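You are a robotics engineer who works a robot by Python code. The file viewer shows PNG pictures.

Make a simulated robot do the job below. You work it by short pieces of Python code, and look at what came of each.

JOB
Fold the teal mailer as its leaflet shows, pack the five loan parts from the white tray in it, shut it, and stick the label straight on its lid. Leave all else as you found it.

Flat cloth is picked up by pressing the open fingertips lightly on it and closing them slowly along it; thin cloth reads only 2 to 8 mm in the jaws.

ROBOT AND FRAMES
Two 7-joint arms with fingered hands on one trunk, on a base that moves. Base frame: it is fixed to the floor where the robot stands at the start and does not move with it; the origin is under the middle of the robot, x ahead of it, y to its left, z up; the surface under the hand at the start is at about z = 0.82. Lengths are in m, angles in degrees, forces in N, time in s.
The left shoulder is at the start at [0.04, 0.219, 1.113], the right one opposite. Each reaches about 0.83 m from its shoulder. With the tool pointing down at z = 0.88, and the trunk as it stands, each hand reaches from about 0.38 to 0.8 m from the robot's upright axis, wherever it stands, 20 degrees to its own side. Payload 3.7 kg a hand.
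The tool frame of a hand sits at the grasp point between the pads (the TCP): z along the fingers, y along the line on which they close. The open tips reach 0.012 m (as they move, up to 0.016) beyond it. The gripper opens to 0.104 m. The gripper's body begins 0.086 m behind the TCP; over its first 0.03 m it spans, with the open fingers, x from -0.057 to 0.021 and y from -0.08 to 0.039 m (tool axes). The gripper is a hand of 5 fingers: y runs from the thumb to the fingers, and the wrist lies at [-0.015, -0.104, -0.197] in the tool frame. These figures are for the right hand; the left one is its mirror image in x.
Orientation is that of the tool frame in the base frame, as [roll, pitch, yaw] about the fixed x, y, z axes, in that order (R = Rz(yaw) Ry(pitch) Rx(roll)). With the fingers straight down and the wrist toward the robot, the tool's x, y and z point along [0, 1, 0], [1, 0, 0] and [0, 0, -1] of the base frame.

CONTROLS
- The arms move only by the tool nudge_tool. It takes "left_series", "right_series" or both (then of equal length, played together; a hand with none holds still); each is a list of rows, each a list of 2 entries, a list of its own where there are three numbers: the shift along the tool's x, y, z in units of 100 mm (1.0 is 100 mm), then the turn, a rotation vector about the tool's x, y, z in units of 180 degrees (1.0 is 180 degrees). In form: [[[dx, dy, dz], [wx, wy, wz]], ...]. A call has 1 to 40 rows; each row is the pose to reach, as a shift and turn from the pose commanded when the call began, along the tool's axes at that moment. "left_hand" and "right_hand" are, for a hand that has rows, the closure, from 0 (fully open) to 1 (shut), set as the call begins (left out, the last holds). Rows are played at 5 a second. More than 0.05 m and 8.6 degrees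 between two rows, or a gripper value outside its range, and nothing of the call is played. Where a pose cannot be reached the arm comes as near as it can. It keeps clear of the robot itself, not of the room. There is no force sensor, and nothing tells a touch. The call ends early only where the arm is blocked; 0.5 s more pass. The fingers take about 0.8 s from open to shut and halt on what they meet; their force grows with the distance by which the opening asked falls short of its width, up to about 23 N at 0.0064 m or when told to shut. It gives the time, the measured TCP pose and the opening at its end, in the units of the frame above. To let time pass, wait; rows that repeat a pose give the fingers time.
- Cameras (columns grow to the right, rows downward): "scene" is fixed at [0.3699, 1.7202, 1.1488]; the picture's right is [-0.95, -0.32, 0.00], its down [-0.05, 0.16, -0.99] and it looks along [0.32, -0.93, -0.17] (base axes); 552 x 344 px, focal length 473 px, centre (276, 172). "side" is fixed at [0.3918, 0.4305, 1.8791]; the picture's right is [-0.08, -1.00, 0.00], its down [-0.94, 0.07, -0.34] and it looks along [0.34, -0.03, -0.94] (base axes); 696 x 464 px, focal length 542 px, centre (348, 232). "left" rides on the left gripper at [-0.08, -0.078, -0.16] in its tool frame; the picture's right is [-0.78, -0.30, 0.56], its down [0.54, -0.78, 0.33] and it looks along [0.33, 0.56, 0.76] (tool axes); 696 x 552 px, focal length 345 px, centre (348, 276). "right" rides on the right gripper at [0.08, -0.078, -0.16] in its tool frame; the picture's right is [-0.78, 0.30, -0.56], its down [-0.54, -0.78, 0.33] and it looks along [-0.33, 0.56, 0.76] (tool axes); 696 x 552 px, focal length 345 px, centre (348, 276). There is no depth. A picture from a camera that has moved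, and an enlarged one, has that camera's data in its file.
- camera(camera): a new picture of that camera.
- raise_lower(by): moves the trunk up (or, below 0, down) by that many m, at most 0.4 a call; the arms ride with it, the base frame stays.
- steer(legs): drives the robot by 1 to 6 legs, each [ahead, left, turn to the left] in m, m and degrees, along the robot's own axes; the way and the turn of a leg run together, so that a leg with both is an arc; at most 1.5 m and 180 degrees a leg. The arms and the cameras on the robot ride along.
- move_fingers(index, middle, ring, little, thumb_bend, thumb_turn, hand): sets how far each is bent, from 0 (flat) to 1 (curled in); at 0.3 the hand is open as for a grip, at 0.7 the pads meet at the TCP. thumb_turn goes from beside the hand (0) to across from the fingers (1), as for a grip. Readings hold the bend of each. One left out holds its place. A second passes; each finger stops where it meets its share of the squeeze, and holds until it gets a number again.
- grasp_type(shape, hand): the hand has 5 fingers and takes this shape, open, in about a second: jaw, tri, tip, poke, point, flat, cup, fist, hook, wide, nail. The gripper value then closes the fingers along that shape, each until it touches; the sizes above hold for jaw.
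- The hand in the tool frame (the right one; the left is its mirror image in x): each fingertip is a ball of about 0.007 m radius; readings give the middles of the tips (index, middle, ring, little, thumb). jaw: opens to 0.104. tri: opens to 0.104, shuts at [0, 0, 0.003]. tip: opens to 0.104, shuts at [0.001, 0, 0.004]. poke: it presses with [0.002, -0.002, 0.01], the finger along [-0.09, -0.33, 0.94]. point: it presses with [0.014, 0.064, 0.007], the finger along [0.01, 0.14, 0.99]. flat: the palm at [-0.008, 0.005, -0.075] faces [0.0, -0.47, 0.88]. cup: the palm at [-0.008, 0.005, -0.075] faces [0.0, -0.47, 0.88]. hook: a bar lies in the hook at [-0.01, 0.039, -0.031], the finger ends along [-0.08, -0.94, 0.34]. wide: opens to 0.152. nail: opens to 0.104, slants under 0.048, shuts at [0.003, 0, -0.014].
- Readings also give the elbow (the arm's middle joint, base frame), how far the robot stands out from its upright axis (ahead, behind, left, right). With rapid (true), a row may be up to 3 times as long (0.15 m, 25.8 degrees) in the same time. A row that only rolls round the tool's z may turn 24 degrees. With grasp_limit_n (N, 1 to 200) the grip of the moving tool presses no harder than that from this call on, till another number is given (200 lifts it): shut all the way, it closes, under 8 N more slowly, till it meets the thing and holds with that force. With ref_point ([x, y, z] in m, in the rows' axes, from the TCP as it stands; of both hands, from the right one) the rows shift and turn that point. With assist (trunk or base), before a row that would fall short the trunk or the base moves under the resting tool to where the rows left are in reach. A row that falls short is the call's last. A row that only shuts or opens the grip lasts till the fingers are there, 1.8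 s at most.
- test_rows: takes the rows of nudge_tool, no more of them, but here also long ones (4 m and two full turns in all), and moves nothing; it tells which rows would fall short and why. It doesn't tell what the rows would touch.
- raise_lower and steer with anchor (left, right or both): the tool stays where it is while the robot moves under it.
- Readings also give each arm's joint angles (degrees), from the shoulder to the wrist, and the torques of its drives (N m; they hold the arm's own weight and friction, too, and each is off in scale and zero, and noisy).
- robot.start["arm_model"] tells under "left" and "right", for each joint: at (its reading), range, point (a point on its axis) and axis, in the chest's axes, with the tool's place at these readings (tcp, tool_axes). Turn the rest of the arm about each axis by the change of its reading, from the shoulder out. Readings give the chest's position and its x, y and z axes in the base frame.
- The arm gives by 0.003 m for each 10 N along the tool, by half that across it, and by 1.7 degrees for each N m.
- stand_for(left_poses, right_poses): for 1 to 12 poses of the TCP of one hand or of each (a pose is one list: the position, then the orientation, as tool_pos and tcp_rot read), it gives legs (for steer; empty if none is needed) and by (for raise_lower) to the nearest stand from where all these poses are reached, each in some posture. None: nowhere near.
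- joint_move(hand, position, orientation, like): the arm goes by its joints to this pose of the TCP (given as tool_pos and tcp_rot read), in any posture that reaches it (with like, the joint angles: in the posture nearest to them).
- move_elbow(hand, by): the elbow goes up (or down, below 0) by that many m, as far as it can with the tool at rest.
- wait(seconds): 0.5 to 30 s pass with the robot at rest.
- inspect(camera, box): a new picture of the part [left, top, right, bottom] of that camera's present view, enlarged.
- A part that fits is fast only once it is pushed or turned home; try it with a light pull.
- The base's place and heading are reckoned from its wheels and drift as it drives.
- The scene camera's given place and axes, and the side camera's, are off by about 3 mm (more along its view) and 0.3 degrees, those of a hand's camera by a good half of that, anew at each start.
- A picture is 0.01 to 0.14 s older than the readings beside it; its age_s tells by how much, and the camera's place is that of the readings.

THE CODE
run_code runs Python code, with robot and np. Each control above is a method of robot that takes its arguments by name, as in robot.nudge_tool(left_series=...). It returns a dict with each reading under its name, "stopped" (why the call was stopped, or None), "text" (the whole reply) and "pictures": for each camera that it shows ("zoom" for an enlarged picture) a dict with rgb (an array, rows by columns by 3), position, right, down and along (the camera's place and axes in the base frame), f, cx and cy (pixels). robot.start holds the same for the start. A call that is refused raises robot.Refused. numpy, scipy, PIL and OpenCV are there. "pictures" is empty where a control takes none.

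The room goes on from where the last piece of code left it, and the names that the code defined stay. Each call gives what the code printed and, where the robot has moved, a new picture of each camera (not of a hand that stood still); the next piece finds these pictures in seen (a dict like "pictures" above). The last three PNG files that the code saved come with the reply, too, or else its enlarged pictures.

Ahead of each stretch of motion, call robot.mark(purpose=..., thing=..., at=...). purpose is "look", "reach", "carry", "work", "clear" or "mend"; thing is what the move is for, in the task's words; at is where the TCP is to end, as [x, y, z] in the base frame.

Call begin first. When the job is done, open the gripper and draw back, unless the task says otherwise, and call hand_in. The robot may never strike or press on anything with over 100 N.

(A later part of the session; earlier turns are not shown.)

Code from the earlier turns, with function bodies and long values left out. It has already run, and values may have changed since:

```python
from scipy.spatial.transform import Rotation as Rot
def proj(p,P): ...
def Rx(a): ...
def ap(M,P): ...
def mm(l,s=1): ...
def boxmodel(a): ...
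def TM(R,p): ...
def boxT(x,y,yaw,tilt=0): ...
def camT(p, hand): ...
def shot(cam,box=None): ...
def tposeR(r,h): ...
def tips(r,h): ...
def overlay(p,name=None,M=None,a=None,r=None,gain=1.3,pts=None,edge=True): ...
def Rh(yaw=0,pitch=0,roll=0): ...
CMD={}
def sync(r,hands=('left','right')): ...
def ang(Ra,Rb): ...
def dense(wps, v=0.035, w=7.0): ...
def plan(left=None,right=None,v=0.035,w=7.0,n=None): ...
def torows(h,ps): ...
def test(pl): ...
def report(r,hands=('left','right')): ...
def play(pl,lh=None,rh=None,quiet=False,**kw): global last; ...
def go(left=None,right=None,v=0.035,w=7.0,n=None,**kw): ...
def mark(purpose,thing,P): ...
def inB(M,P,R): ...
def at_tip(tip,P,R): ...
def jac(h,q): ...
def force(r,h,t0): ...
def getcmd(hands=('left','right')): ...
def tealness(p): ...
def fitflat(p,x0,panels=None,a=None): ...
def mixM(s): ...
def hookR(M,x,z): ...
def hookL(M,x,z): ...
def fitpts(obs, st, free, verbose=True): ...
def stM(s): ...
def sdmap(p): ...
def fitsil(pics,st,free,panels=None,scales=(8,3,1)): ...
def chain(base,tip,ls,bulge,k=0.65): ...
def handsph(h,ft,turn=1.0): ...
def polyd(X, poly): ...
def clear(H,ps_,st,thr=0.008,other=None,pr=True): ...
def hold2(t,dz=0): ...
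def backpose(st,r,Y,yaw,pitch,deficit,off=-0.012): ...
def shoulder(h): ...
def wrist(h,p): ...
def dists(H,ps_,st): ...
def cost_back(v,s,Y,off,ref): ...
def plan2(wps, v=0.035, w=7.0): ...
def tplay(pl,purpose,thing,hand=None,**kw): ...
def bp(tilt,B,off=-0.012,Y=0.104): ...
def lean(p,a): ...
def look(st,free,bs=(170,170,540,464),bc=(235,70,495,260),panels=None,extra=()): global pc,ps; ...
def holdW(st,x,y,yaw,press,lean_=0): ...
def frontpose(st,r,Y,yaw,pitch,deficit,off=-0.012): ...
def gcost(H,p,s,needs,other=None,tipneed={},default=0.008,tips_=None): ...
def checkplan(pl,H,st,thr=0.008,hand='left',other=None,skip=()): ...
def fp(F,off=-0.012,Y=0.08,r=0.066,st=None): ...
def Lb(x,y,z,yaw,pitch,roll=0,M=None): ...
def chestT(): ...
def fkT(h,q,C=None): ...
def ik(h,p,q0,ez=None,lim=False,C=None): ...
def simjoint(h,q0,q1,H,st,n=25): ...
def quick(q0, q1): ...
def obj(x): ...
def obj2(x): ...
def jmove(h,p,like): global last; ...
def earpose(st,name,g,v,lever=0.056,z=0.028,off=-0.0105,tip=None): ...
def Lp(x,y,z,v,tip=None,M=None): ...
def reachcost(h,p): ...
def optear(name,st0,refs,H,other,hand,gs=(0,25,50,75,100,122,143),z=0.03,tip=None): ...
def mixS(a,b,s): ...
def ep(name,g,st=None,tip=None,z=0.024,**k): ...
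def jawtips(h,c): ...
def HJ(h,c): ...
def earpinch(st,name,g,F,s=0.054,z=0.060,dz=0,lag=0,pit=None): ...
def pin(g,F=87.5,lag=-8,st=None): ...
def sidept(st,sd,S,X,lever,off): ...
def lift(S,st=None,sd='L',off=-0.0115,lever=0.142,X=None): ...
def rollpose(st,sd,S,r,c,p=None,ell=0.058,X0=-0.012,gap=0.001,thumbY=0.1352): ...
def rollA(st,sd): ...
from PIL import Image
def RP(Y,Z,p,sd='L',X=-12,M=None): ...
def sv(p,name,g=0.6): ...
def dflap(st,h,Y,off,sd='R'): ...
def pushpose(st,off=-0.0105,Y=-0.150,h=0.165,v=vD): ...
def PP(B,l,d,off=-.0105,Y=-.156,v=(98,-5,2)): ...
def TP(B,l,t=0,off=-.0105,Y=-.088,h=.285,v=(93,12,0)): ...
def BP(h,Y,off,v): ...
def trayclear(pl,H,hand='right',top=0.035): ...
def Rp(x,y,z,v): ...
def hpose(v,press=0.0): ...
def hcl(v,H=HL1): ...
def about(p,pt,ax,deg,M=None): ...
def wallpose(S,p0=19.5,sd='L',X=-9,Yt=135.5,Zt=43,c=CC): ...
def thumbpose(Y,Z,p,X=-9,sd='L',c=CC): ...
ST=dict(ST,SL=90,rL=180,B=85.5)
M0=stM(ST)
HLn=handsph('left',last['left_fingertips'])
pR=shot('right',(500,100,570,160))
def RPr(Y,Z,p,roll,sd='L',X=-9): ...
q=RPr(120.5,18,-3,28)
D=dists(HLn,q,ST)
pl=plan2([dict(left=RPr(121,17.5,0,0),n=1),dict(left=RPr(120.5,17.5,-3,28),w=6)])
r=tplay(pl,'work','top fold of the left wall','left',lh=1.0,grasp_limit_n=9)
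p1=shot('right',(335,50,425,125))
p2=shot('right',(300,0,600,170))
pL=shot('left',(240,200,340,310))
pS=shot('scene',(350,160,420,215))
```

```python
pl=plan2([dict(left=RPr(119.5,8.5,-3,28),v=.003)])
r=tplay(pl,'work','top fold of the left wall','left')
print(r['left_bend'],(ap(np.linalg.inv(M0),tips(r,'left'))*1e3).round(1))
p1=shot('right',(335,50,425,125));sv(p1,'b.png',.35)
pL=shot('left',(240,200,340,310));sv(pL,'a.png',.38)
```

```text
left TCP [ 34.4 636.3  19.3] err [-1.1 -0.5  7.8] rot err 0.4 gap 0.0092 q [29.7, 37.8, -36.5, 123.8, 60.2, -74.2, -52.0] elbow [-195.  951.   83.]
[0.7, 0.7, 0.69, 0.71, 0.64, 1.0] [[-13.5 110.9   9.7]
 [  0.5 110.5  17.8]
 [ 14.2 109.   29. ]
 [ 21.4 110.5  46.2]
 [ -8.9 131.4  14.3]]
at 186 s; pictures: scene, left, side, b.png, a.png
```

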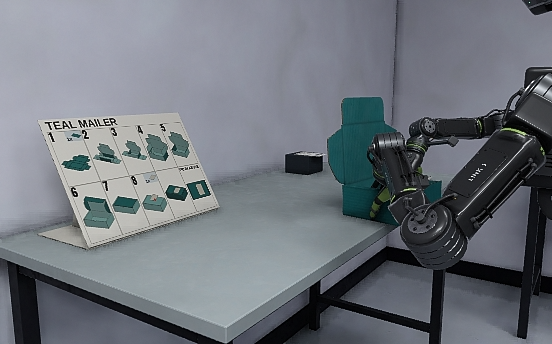

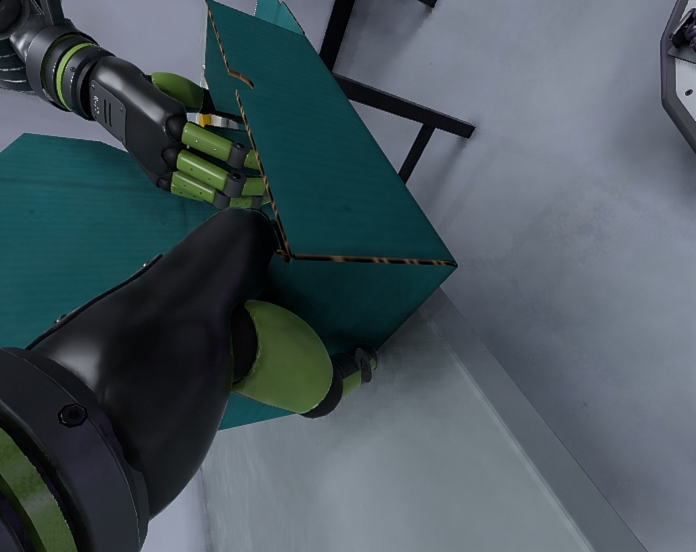

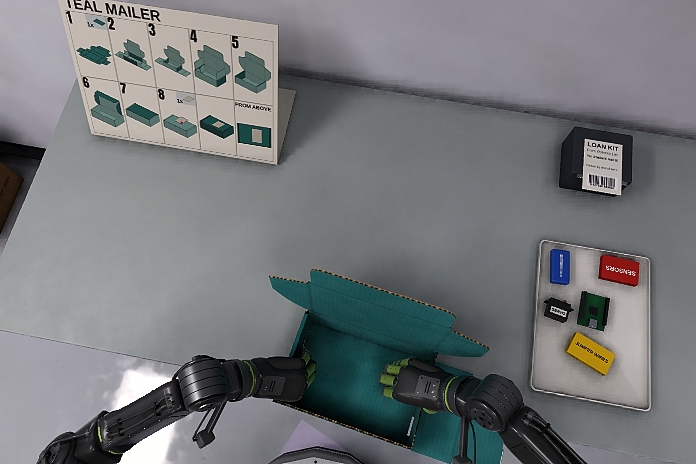

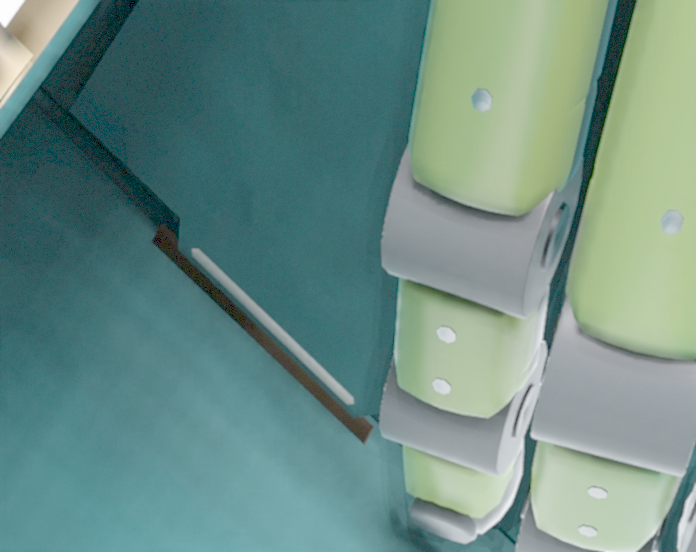

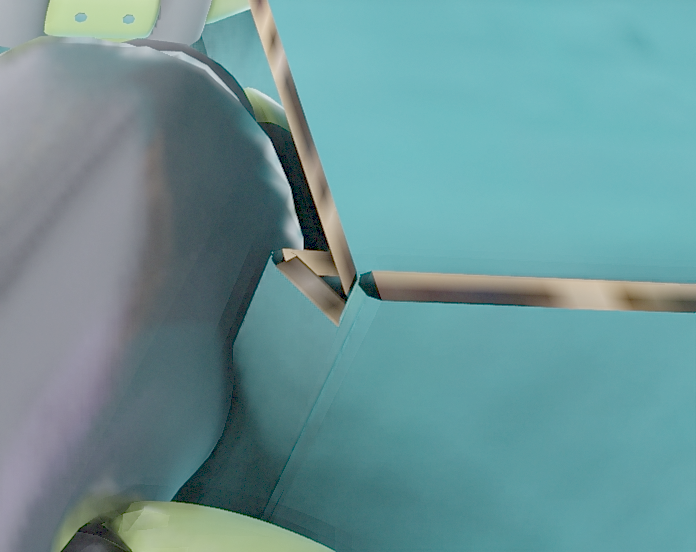

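```python
pl=plan2([dict(left=RPr(120.5,21,-1,28),v=.007)])
r=tplay(pl,'work','left inner wall of the mailer','left')
last=robot.move_fingers(hand='left',index=.64,middle=.64,ring=.64,little=.62)
print(last['left_bend'],(ap(np.linalg.inv(M0),tips(last,'left'))*1e3).round(1))
p1=shot('right',(335,50,425,125));sv(p1,'b.png',.35)
pL=shot('left',(240,200,340,310));sv(pL,'a.png',.38)
```

```text
left TCP [ 34.2 636.1  22.8] err [-1.4 -1.7 -1.2] rot err 0.4 gap 0.008 q [29.5, 38.4, -35.2, 123.7, 62.7, -73.5, -52.2] elbow [-199.  956.   85.]
[0.64, 0.64, 0.65, 0.62, 0.64, 1.0] [[-12.3 107.8  13.7]
 [  1.9 106.8  22.3]
 [ 14.8 106.6  33.7]
 [ 24.7 104.   50.8]
 [ -9.3 133.5  18.8]]
at 188 s; pictures: scene, left, side, b.png, a.png
```

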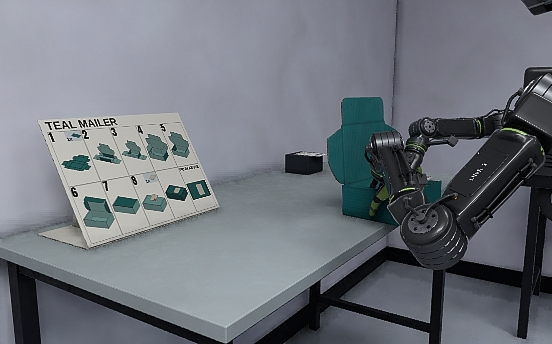

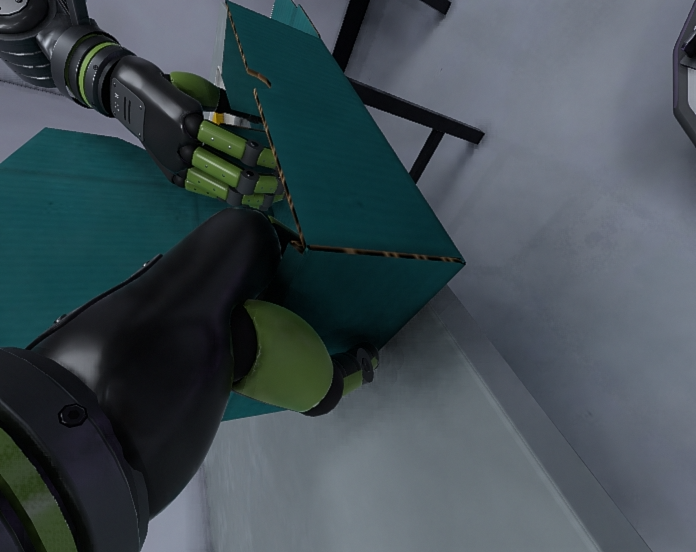

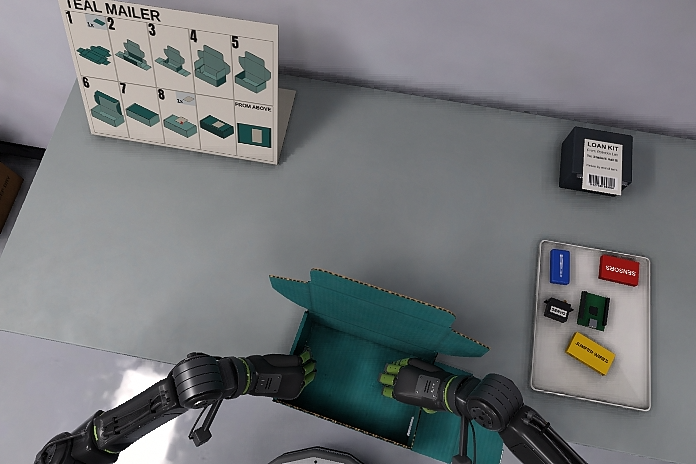

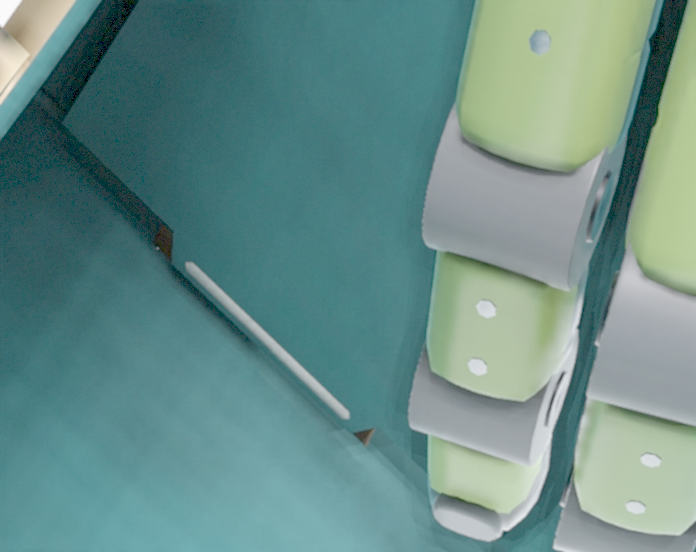

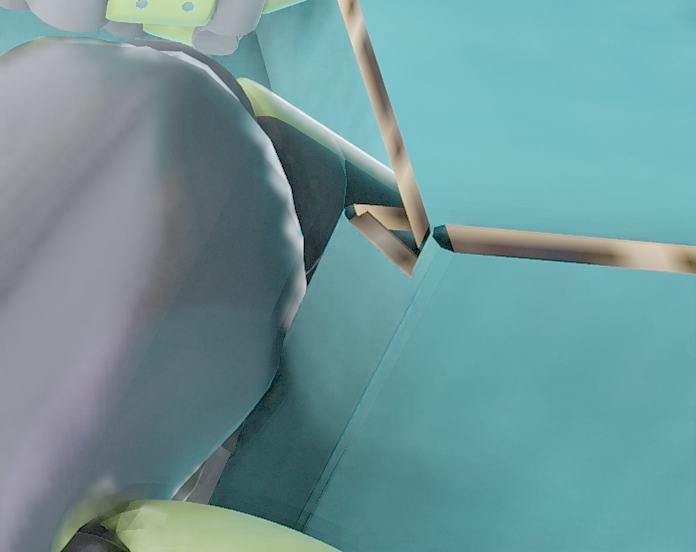

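```python
last=robot.move_fingers(hand='left',thumb_bend=.59)
pl=plan2([dict(left=RPr(122,28,-1,34,X=8),v=.008,w=4),dict(left=RPr(122,36,-2,42,X=27),v=.008,w=4)])
r=tplay(pl,'work','top fold of the left wall','left')
pl=plan2([dict(left=RPr(121,35,-2,42,X=27),n=1)])
r=tplay(pl,'work','top fold of the left wall','left',lh=1.0,grasp_limit_n=10)
print(r['left_bend'],(ap(np.linalg.inv(M0),tips(r,'left'))*1e3).round(1))
p1=shot('right',(335,50,425,125));sv(p1,'b.png',.35)
pL=shot('left',(220,170,380,340));sv(pL,'a.png',.38)
```

```text
left TCP [ 72.1 635.6  40.1] err [0.6 1.1 1.1] rot err 0.2 gap 0.0226 q [27.0, 38.0, -33.9, 124.3, 54.2, -65.2, -59.6] elbow [-210.  955.   78.]
left TCP [ 71.2 634.1  38.9] err [-0.1  0.6  0.9] rot err 0.3 gap 0.0118 q [27.1, 37.8, -34.1, 124.4, 54.0, -65.3, -59.4] elbow [-206.  954.   76.]
[0.63, 0.64, 0.66, 0.7, 0.66, 1.0] [[ 24.4 107.   28.4]
 [ 37.6 107.1  39.3]
 [ 47.9 107.8  54.1]
 [ 50.9 111.1  73.1]
 [ 28.4 134.6  33.4]]
at 191 s; pictures: scene, left, side, b.png, a.png
```

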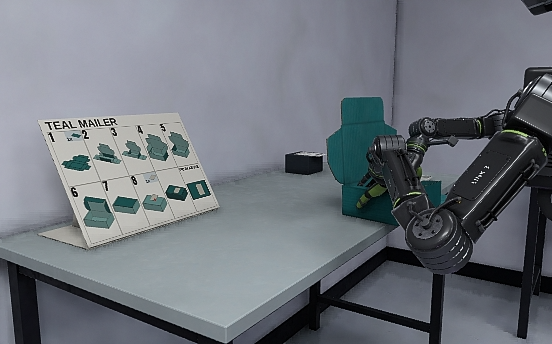

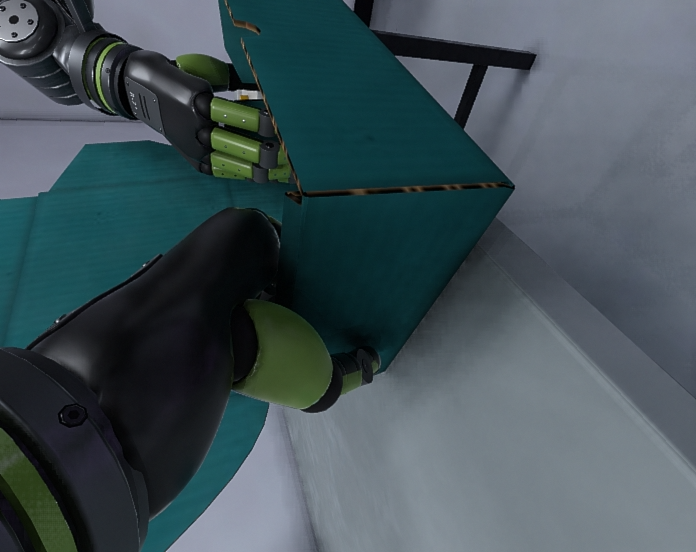

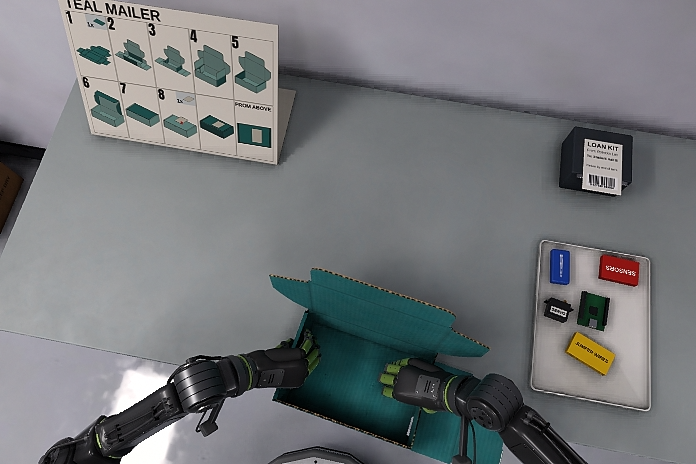

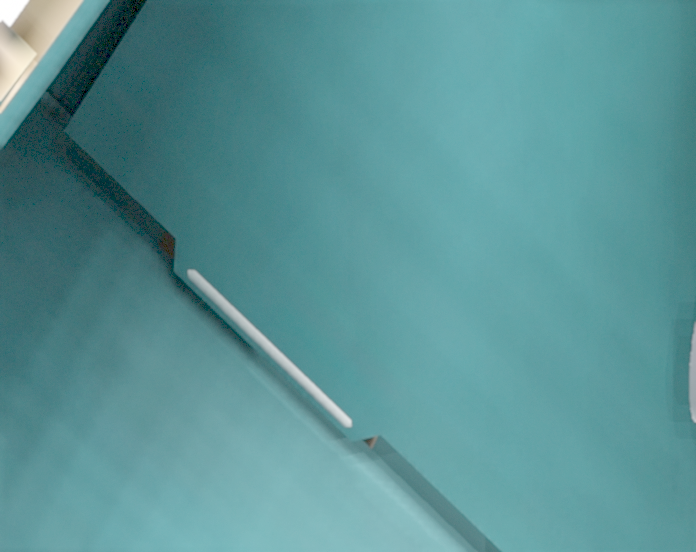

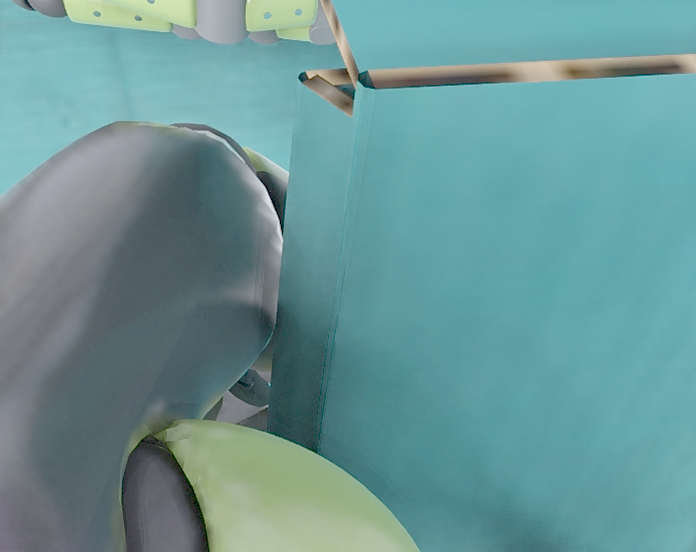

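```python
pl=plan2([dict(left=RPr(121,33,-2,42,X=27),n=2),dict(left=RPr(120.5,26,-2,42,X=27),v=.003)])
r=tplay(pl,'work','top fold of the left wall','left',lh=1.0,grasp_limit_n=200)
print(r['left_bend'],(ap(np.linalg.inv(M0),tips(r,'left'))*1e3).round(1))
p1=shot('right',(335,50,425,125));sv(p1,'b.png',.35)
pL=shot('left',(220,170,380,340));sv(pL,'a.png',.38)
```

```text
left TCP [ 70.8 635.7  35.5] err [-0.5  2.7  6.5] rot err 0.8 gap 0.0078 q [26.0, 38.1, -34.0, 124.4, 53.2, -63.7, -60.1] elbow [-210.  957.   75.]
[0.68, 0.67, 0.67, 0.7, 0.7, 1.0] [[ 23.7 112.5  26.5]
 [ 35.7 110.4  37.4]
 [ 46.9 110.1  50.9]
 [ 48.8 111.6  71.4]
 [ 27.7 130.1  32.4]]
at 193 s; pictures: scene, left, side, b.png, a.png
```

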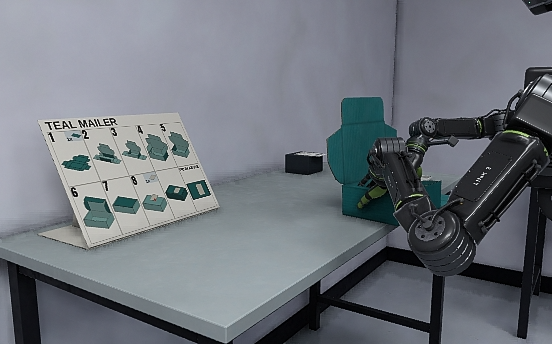

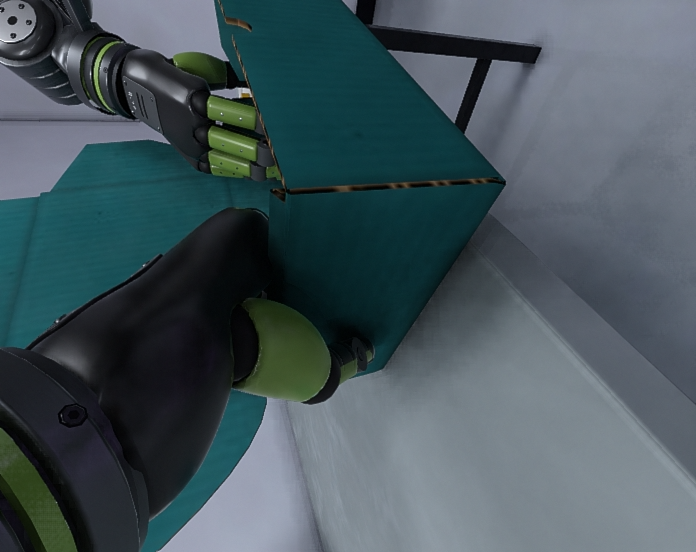

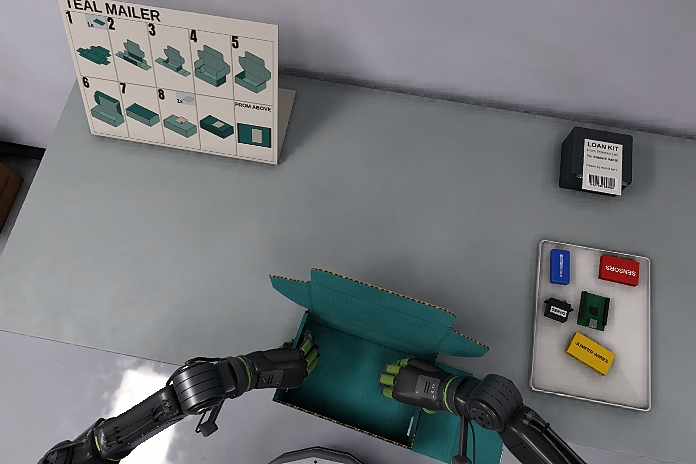

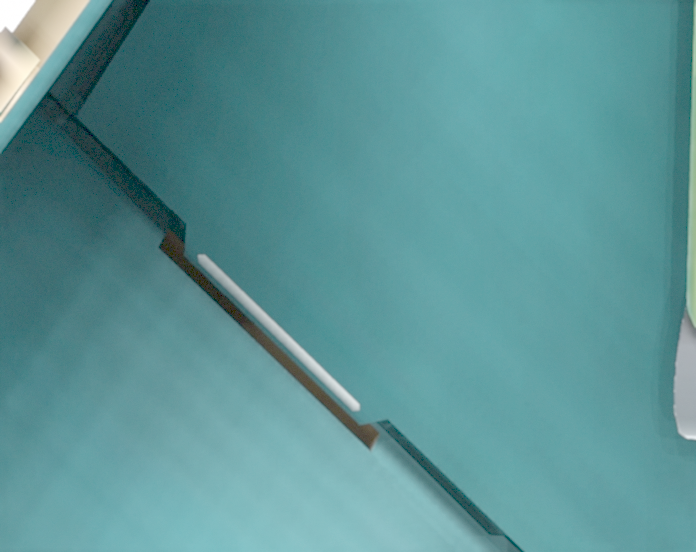

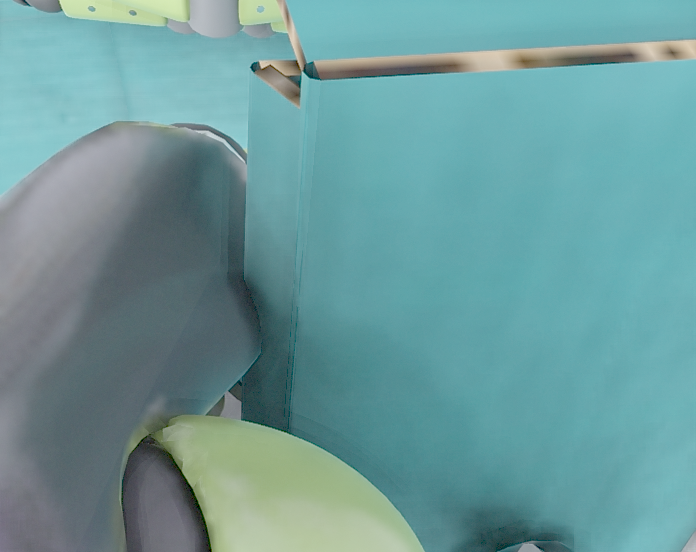

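```python
pl=plan2([dict(left=RPr(120.5,17,-2,42,X=27),v=.003)])
r=tplay(pl,'work','top fold of the left wall','left',lh=1.0,grasp_limit_n=11)
print(r['left_bend'],(ap(np.linalg.inv(M0),tips(r,'left'))*1e3).round(1),r['left_joint torques']);report(r)
p1=shot('right',(335,50,425,125));sv(p1,'b.png',.35)
pL=shot('left',(220,170,380,340));sv(pL,'a.png',.38)
```

```text
left TCP [ 71.8 633.5  29.8] err [0.5 0.5 9.8] rot err 0.6 gap 0.0085 q [25.3, 38.0, -34.4, 123.8, 52.8, -62.9, -60.3] elbow [-215.  955.   73.]
[0.68, 0.68, 0.68, 0.69, 0.69, 1.0] [[ 26.5 109.9  20.7]
 [ 38.2 110.7  31.5]
 [ 48.5 109.9  45.1]
 [ 51.1 109.7  63.9]
 [ 31.1 130.2  27.7]] [2.52, 4.37, -1.37, 0.39, 0.71, -1.04, -0.02]
left TCP [ 71.8 633.5  29.8] err [0.5 0.5 9.8] rot err 0.6 gap 0.0085 q [25.3, 38.0, -34.4, 123.8, 52.8, -62.9, -60.3] elbow [-215.  955.   73.]
right TCP [ 23.6 414.3  14.9] err [1.1 3.1 7.4] rot err 0.5 gap 0.0647 q [63.4, 54.2, -73.2, 111.0, 93.5, -58.4, -34.4] elbow [-164.   80.  211.]
at 194 s; pictures: scene, left, side, b.png, a.png
```

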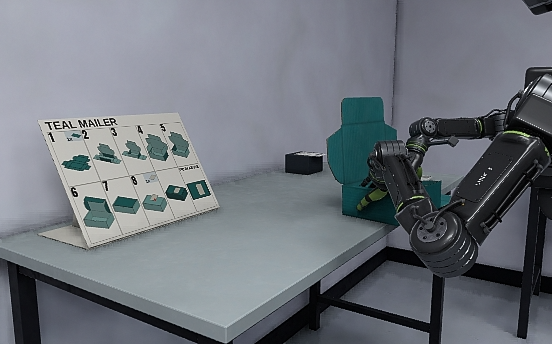

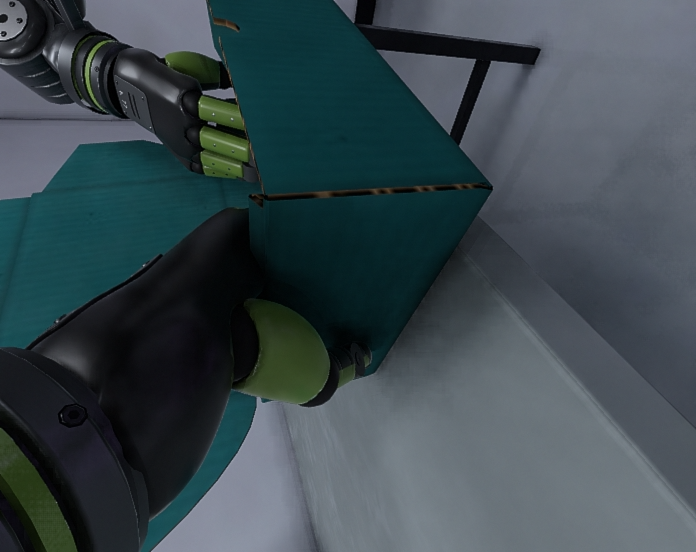

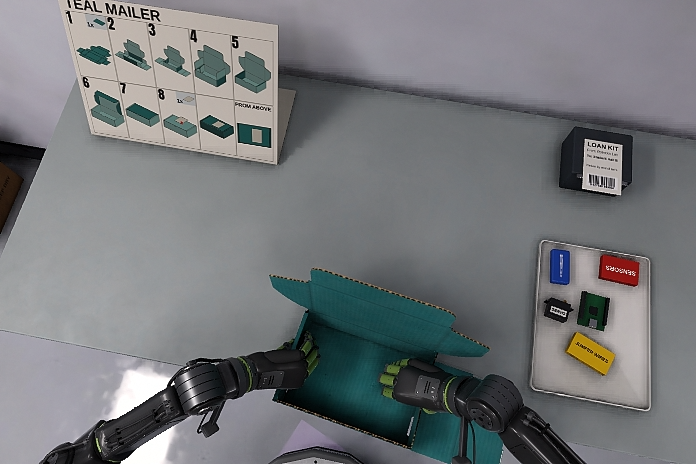

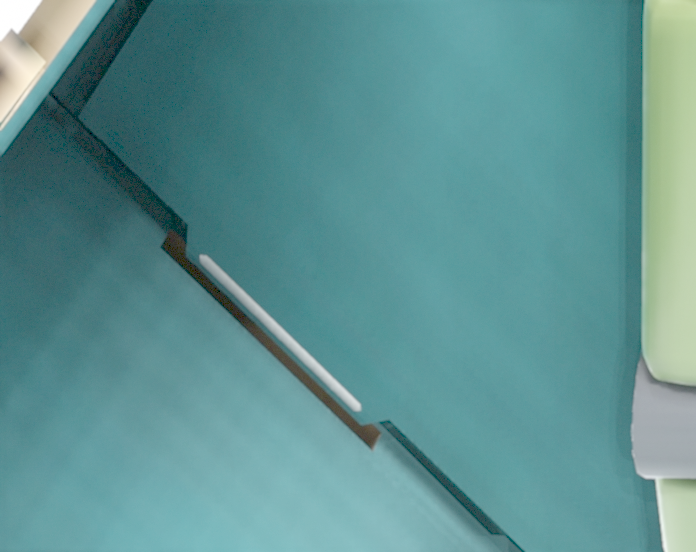

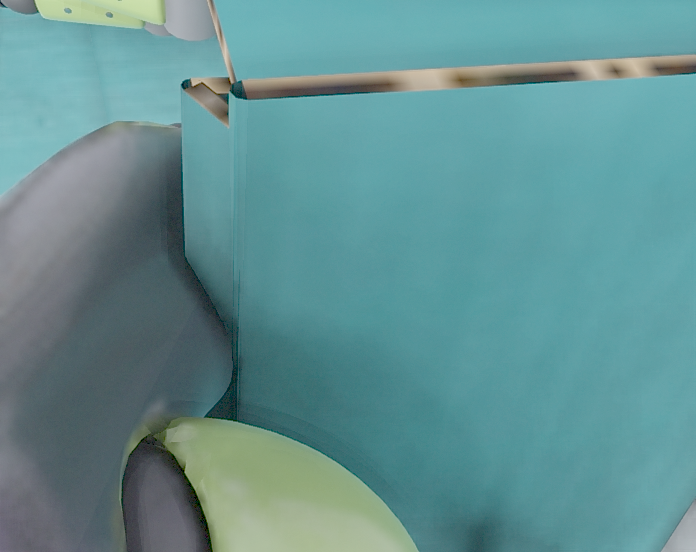

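```python
def roterr(h):
    P,R=tposeR(last,h);return (M0[:3,:3].T@Rot.from_matrix(R@CMD[h][1].T).as_rotvec(degrees=True)).round(2)
print(roterr('left'))
pl=plan2([dict(left=RPr(120.5,17,-2,47.5,X=27),w=2)])
r=tplay(pl,'work','top fold of the left wall','left')
print(r['left_bend'],(ap(np.linalg.inv(M0),tips(r,'left'))*1e3).round(1),r['left_joint torques'],roterr('left'));report(r)
p1=shot('right',(335,50,425,125));sv(p1,'b.png',.35)
pL=shot('left',(200,170,380,340));sv(pL,'a.png',.38)
```

```text
[-0.23 -0.52  0.09]
left TCP [ 70.1 634.9  30.5] err [-1.2  1.9 10.5] rot err 2.4 gap 0.0077 q [23.3, 38.3, -34.2, 125.4, 49.6, -60.6, -60.3] elbow [-222.  956.   69.]
[0.69, 0.67, 0.67, 0.69, 0.69, 1.0] [[ 23.7 111.3  20.1]
 [ 36.2 112.   32.7]
 [ 45.8 111.2  46.8]
 [ 45.5 111.4  65.8]
 [ 29.2 131.1  26.9]] [-0.85, 5.9, -3.4, 0.42, 0.54, -1.97, -0.72] [-0.05  2.16  0.95]
left TCP [ 70.1 634.9  30.5] err [-1.2  1.9 10.5] rot err 2.4 gap 0.0077 q [23.3, 38.3, -34.2, 125.4, 49.6, -60.6, -60.3] elbow [-222.  956.   69.]
right TCP [ 23.6 414.1  15. ] err [1.1 2.9 7.5] rot err 0.4 gap 0.0649 q [63.5, 54.2, -73.3, 111.0, 93.6, -58.5, -34.4] elbow [-164.   80.  211.]
at 195 s; pictures: scene, side, b.png, a.png
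```

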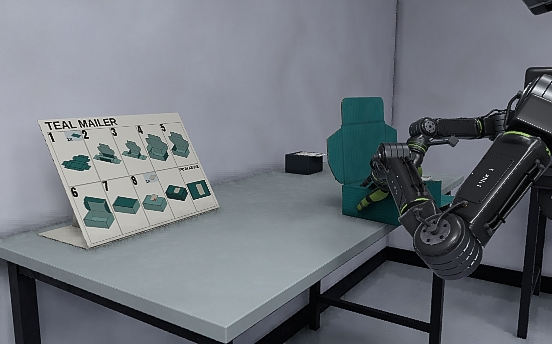

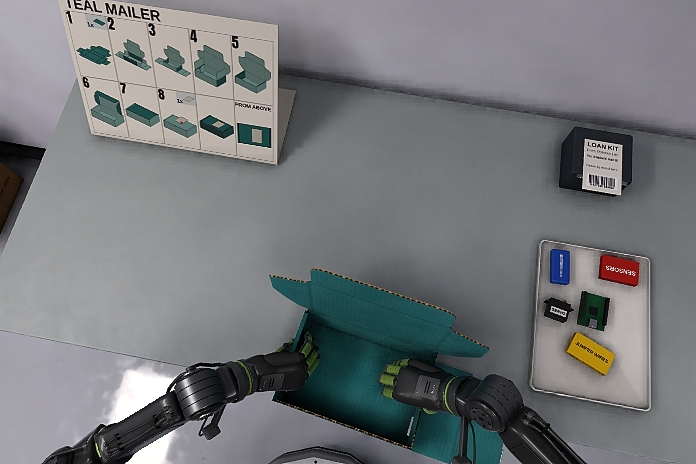

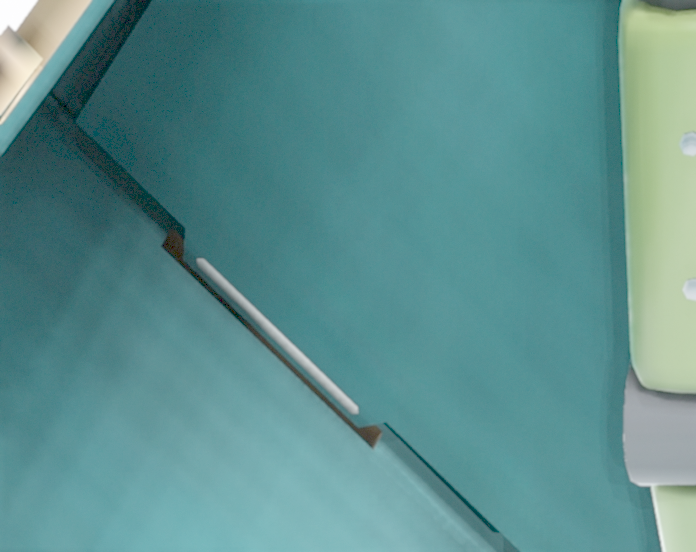

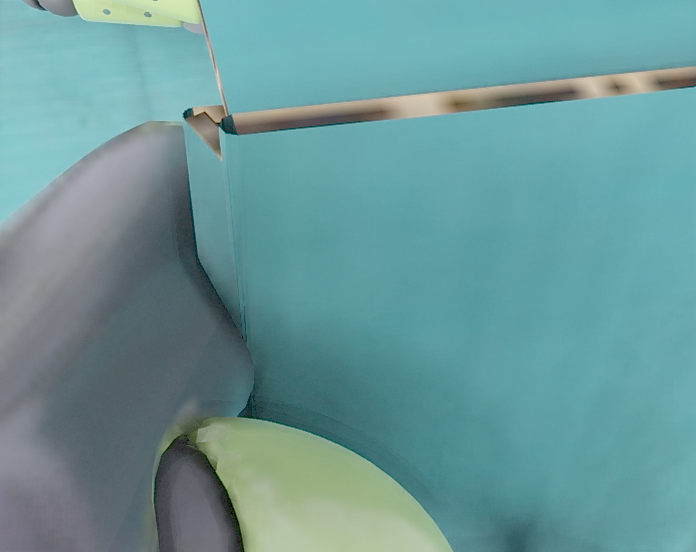

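```python
pl=plan2([dict(left=RPr(120,13.5,-2,51,X=27),w=1.5,v=.002)])
r=tplay(pl,'work','top fold of the left wall','left')
print(r['left_bend'],(ap(np.linalg.inv(M0),tips(r,'left'))*1e3).round(1),r['left_joint torques'],roterr('left'));report(r)
p1=shot('right',(335,50,425,125));sv(p1,'b.png',.35)
pL=shot('left',(200,170,380,340));sv(pL,'a.png',.38)
```

```text
left TCP [ 69.1 634.   32.9] err [-2.1  1.5 16.4] rot err 3.5 gap 0.0074 q [21.8, 38.3, -34.0, 126.6, 46.7, -59.1, -60.6] elbow [-225.  955.   68.]
[0.69, 0.68, 0.68, 0.69, 0.69, 1.0] [[ 23.4 111.4  22.9]
 [ 35.2 111.   35.4]
 [ 43.9 110.6  50.2]
 [ 43.  110.2  69. ]
 [ 27.7 131.4  30.1]] [-5.39, 6.89, -6.71, -2.5, 0.78, -3.17, -0.92] [0.32 3.15 1.4 ]
left TCP [ 69.1 634.   32.9] err [-2.1  1.5 16.4] rot err 3.5 gap 0.0074 q [21.8, 38.3, -34.0, 126.6, 46.7, -59.1, -60.6] elbow [-225.  955.   68.]
right TCP [ 22.8 412.3  13.8] err [0.3 1.1 6.3] rot err 0.7 gap 0.065 q [63.4, 54.2, -73.2, 111.1, 93.5, -58.4, -34.5] elbow [-164.   80.  211.]
at 196 s; pictures: scene, side, b.png, a.png
```

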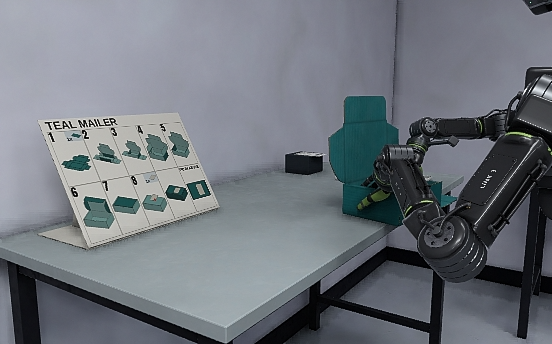

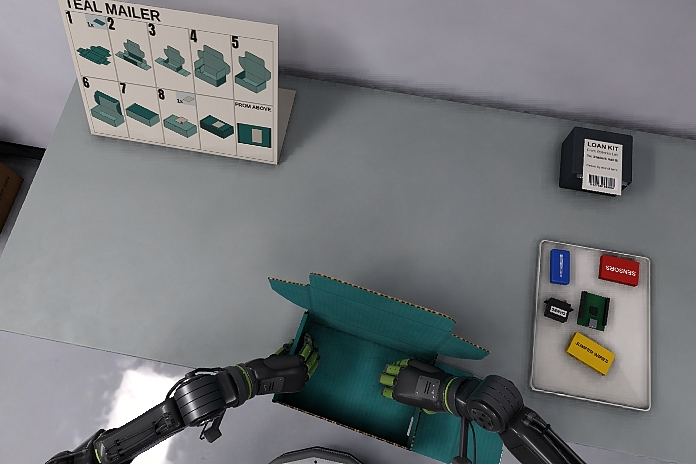

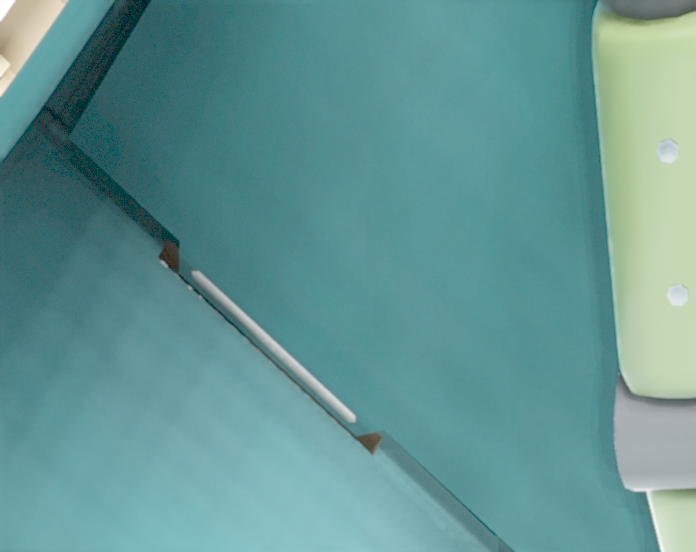

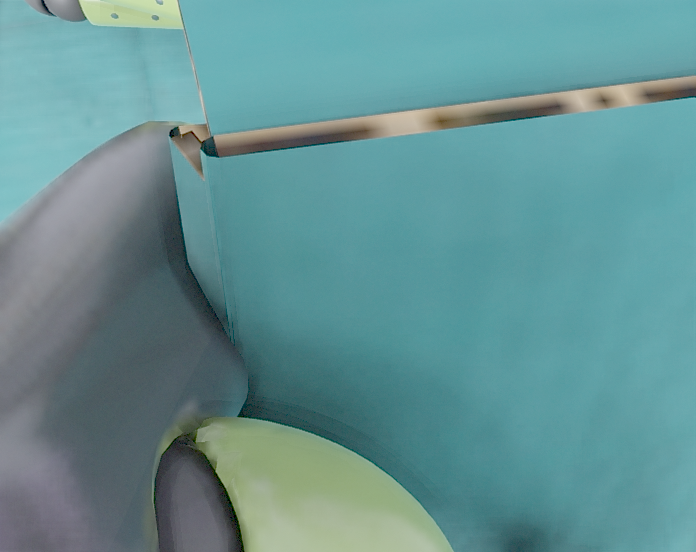

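```python
pR=shot('right',(490,90,590,175));sv(pR,'a.png',.45)
p2=shot('right',(410,130,480,195));sv(p2,'b.png',.35)
pS=shot('scene',(335,160,425,230));sv(pS,'c.png',.5)
```

```text
at 196 s; pictures: a.png, b.png, c.png
```

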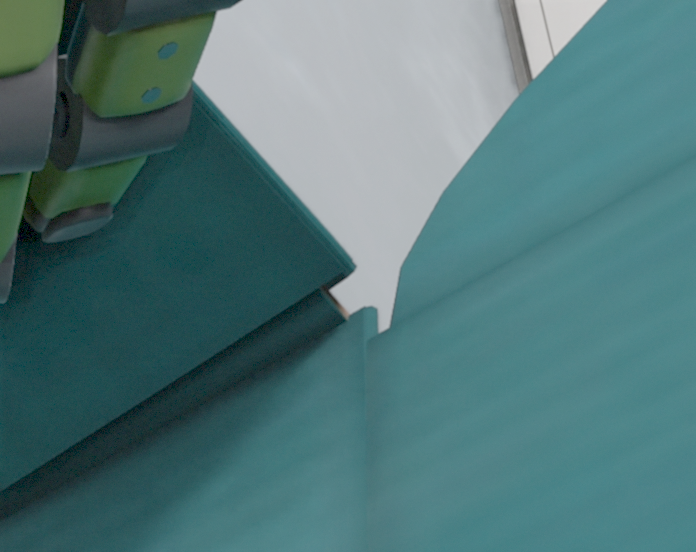

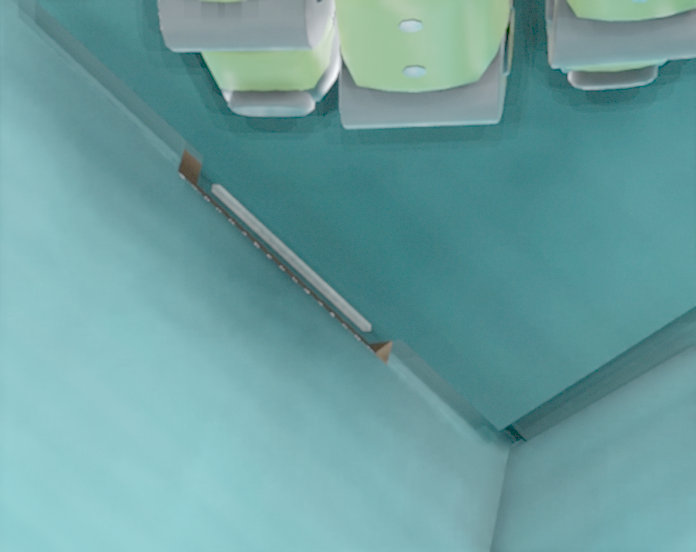

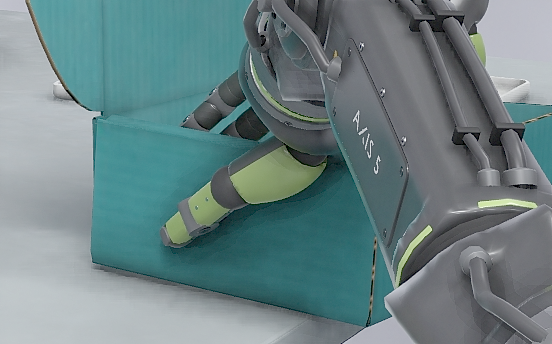

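```python
tq1=np.array(last['left_joint torques']);q1=np.array(last['left_joint angles'])
pl=plan2([dict(left=RPr(120.5,29,-2,44,X=26),w=3,v=.006)])
r=tplay(pl,'work','top fold of the left wall','left')
print(r['left_bend'],(ap(np.linalg.inv(M0),tips(r,'left'))*1e3).round(1),r['left_joint torques'],roterr('left'));report(r)
tq0=np.array(r['left_joint torques'])
def jac(h,q):
    C=chestT();P,R,_=fkT(h,q,C);J=[]
    for i in range(7):
        d=np.array(q,float);d[i]+=0.01;P2,R2,_=fkT(h,d,C);J.append(np.r_[P2-P,Rot.from_matrix(R2@R.T).as_rotvec()]/np.radians(0.01))
    return np.array(J)
J=jac('left',q1);w=np.linalg.lstsq(J,tq1-tq0,rcond=None)[0];print('F',(M0[:3,:3].T@w[:3]).round(1),'M',(M0[:3,:3].T@w[3:]).round(2))
p1=shot('right',(335,50,425,125));sv(p1,'b.png',.35)
pL=shot('left',(200,170,380,340));sv(pL,'a.png',.38)
```

```text
left TCP [ 69.3 633.5  31.9] err [-1.   0.4 -0.1] rot err 0.2 gap 0.0066 q [24.9, 38.4, -34.6, 125.0, 51.3, -62.1, -60.1] elbow [-214.  955.   75.]
[0.68, 0.67, 0.68, 0.69, 0.69, 1.0] [[ 23.  109.7  22.2]
 [ 35.6 110.4  33.8]
 [ 44.7 108.9  48.3]
 [ 45.7 109.6  66.7]
 [ 28.  130.1  28.8]] [10.15, 2.52, 4.74, 6.66, 0.77, 1.77, -0.18] [0.16 0.06 0.17]
left TCP [ 69.3 633.5  31.9] err [-1.   0.4 -0.1] rot err 0.2 gap 0.0066 q [24.9, 38.4, -34.6, 125.0, 51.3, -62.1, -60.1] elbow [-214.  955.   75.]
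right TCP [ 22.7 413.3  15.1] err [0.2 2.1 7.6] rot err 0.2 gap 0.0646 q [63.5, 54.2, -73.2, 111.0, 93.8, -58.6, -34.6] elbow [-164.   84.  215.]
F [ -6.   -0.2 -42. ] M [-0.26 -3.42  0.02]
at 198 s; pictures: scene, left, side, b.png, a.png
```

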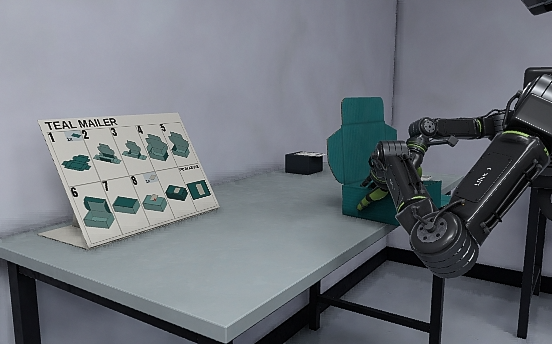

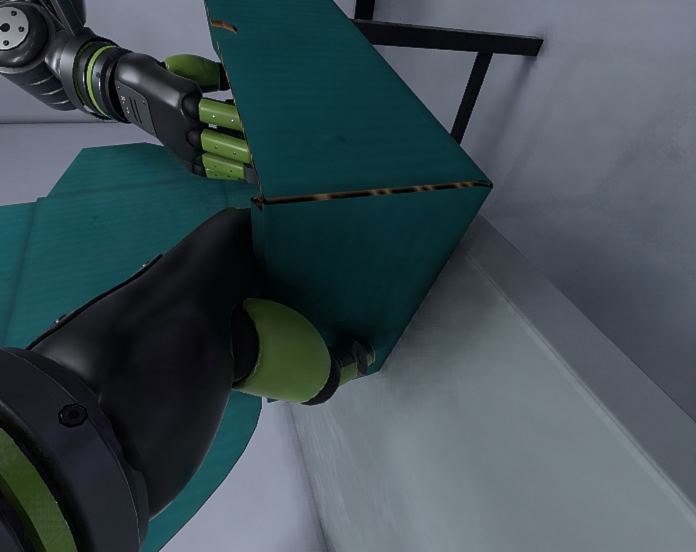

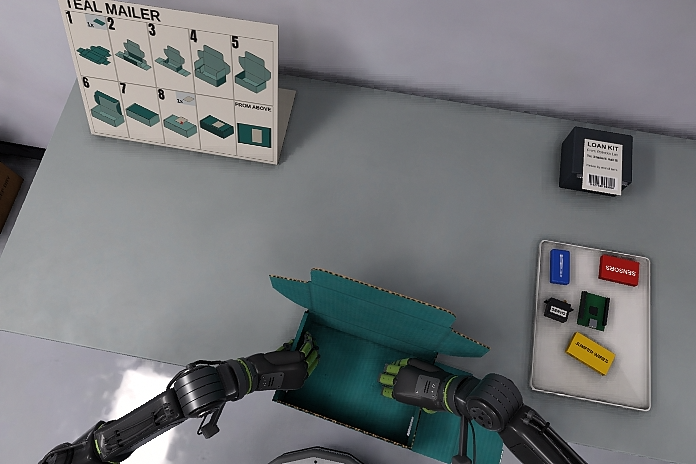

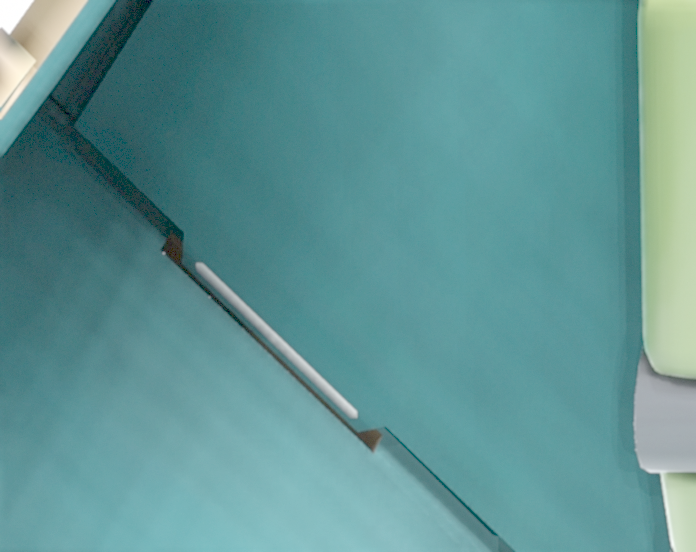

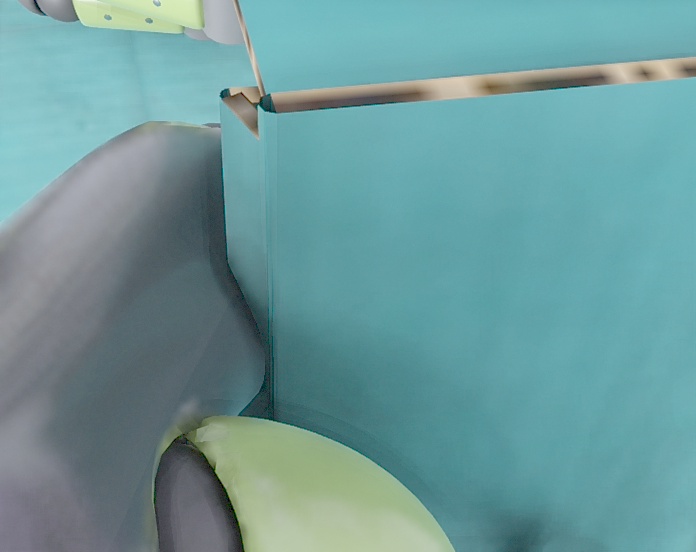

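```python
pL=shot('left',(240,185,285,221));sv(pL,'a.png',.38)
print((ap(np.linalg.inv(M0),pL['position'])*1e3).round(1))
# rectify on the plane X=-79
import cv2
def rectX(p,X,y0,y1,z0,z1,s=30):
    ys=np.arange(y0,y1,1/s);zs=np.arange(z1,z0,-1/s);Y,Z=np.meshgrid(ys,zs)
    W=ap(M0,np.stack([np.full_like(Y,X),Y,Z],-1).reshape(-1,3)/1e3);uv=proj(p,W).reshape(*Y.shape,2).astype(np.float32)-.5
    return cv2.remap(p['rgb'],uv[...,0],uv[...,1],cv2.INTER_LINEAR)
im=rectX(pL,-77,110,135,66,88);im=((im/255.)**.4*255).astype(np.uint8).copy()
for y in range(110,136,5): cv2.line(im,((y-110)*30,0),((y-110)*30,10),(255,0,0),1)
Image.fromarray(im).save('b.png')
```

```text
[-142.4  197.9   92.7]
at 198 s; pictures: a.png, b.png
```

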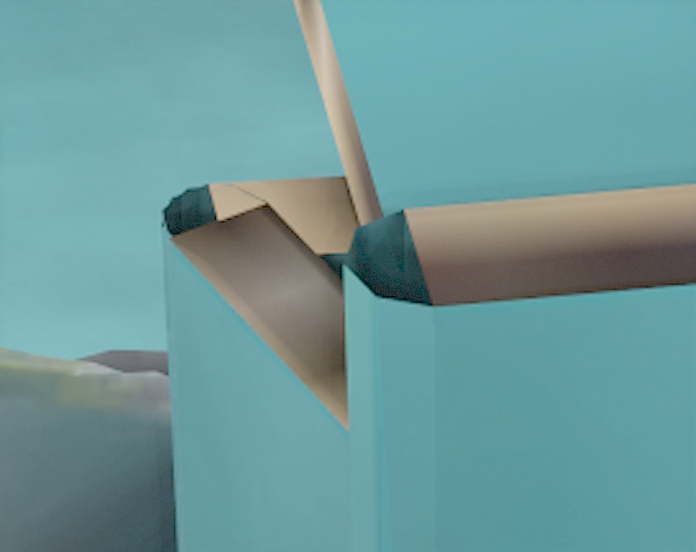

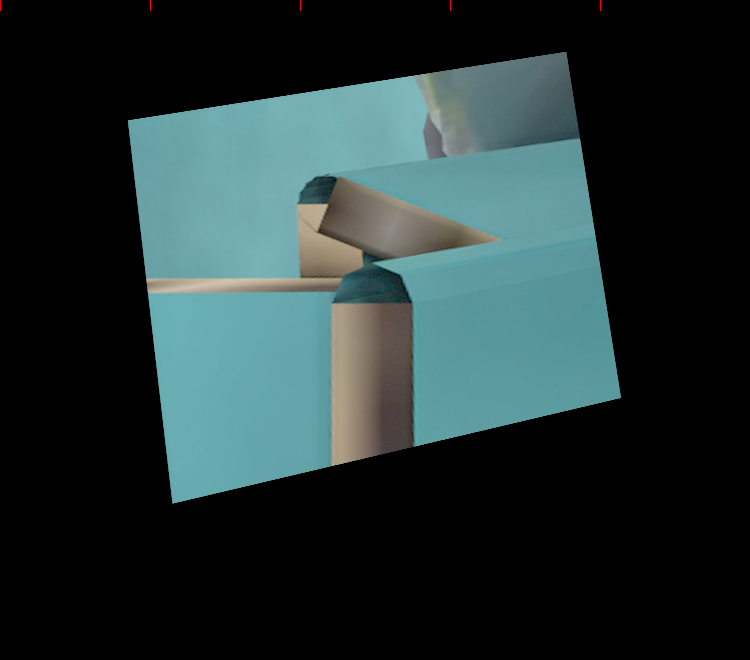

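```python
pl=plan2([dict(left=RPr(120.5,29,-8.5,42,X=26),w=3),dict(left=RPr(120,25,-8.5,46,X=26),w=2,v=.003),dict(left=RPr(119.5,18,-8.5,49.5,X=26),w=1.5,v=.003)])
r=tplay(pl,'work','top fold of the left wall','left')
def wrench(h,tq0):
    J=jac(h,last[h+'_joint angles']);w=np.linalg.lstsq(J,np.array(last[h+'_joint torques'])-tq0,rcond=None)[0];return (M0[:3,:3].T@w[:3]).round(1),(M0[:3,:3].T@w[3:]).round(2)
print(r['left_bend'],(ap(np.linalg.inv(M0),tips(r,'left'))*1e3).round(1),roterr('left'),wrench('left',tq0))
p1=shot('right',(335,50,425,125));sv(p1,'b.png',.35)
pL=shot('left',(200,170,380,340));sv(pL,'a.png',.38)
pL=shot('left',(225,180,300,240));im=rectX(pL,-77,108,133,66,88);Image.fromarray(((im/255.)**.4*255).astype(np.uint8)).save('c.png')
```

```text
left TCP [ 71.9 632.8  30.9] err [1.7 0.6 9.9] rot err 1.5 gap 0.0072 q [25.5, 37.8, -38.2, 127.2, 42.4, -63.9, -59.5] elbow [-216.  951.   74.]
[0.69, 0.69, 0.7, 0.69, 0.68, 1.0] [[ 26.  111.4  19.8]
 [ 37.4 109.9  32.4]
 [ 45.9 108.1  47.6]
 [ 45.6 105.1  65.6]
 [ 30.4 130.8  28.6]] [-0.16  1.31  0.68] (array([ -4.8,  -1.5, -21.3]), array([ 0.23, -2.05,  0.6 ]))
at 200 s; pictures: scene, left, side, b.png, a.png, c.png
```

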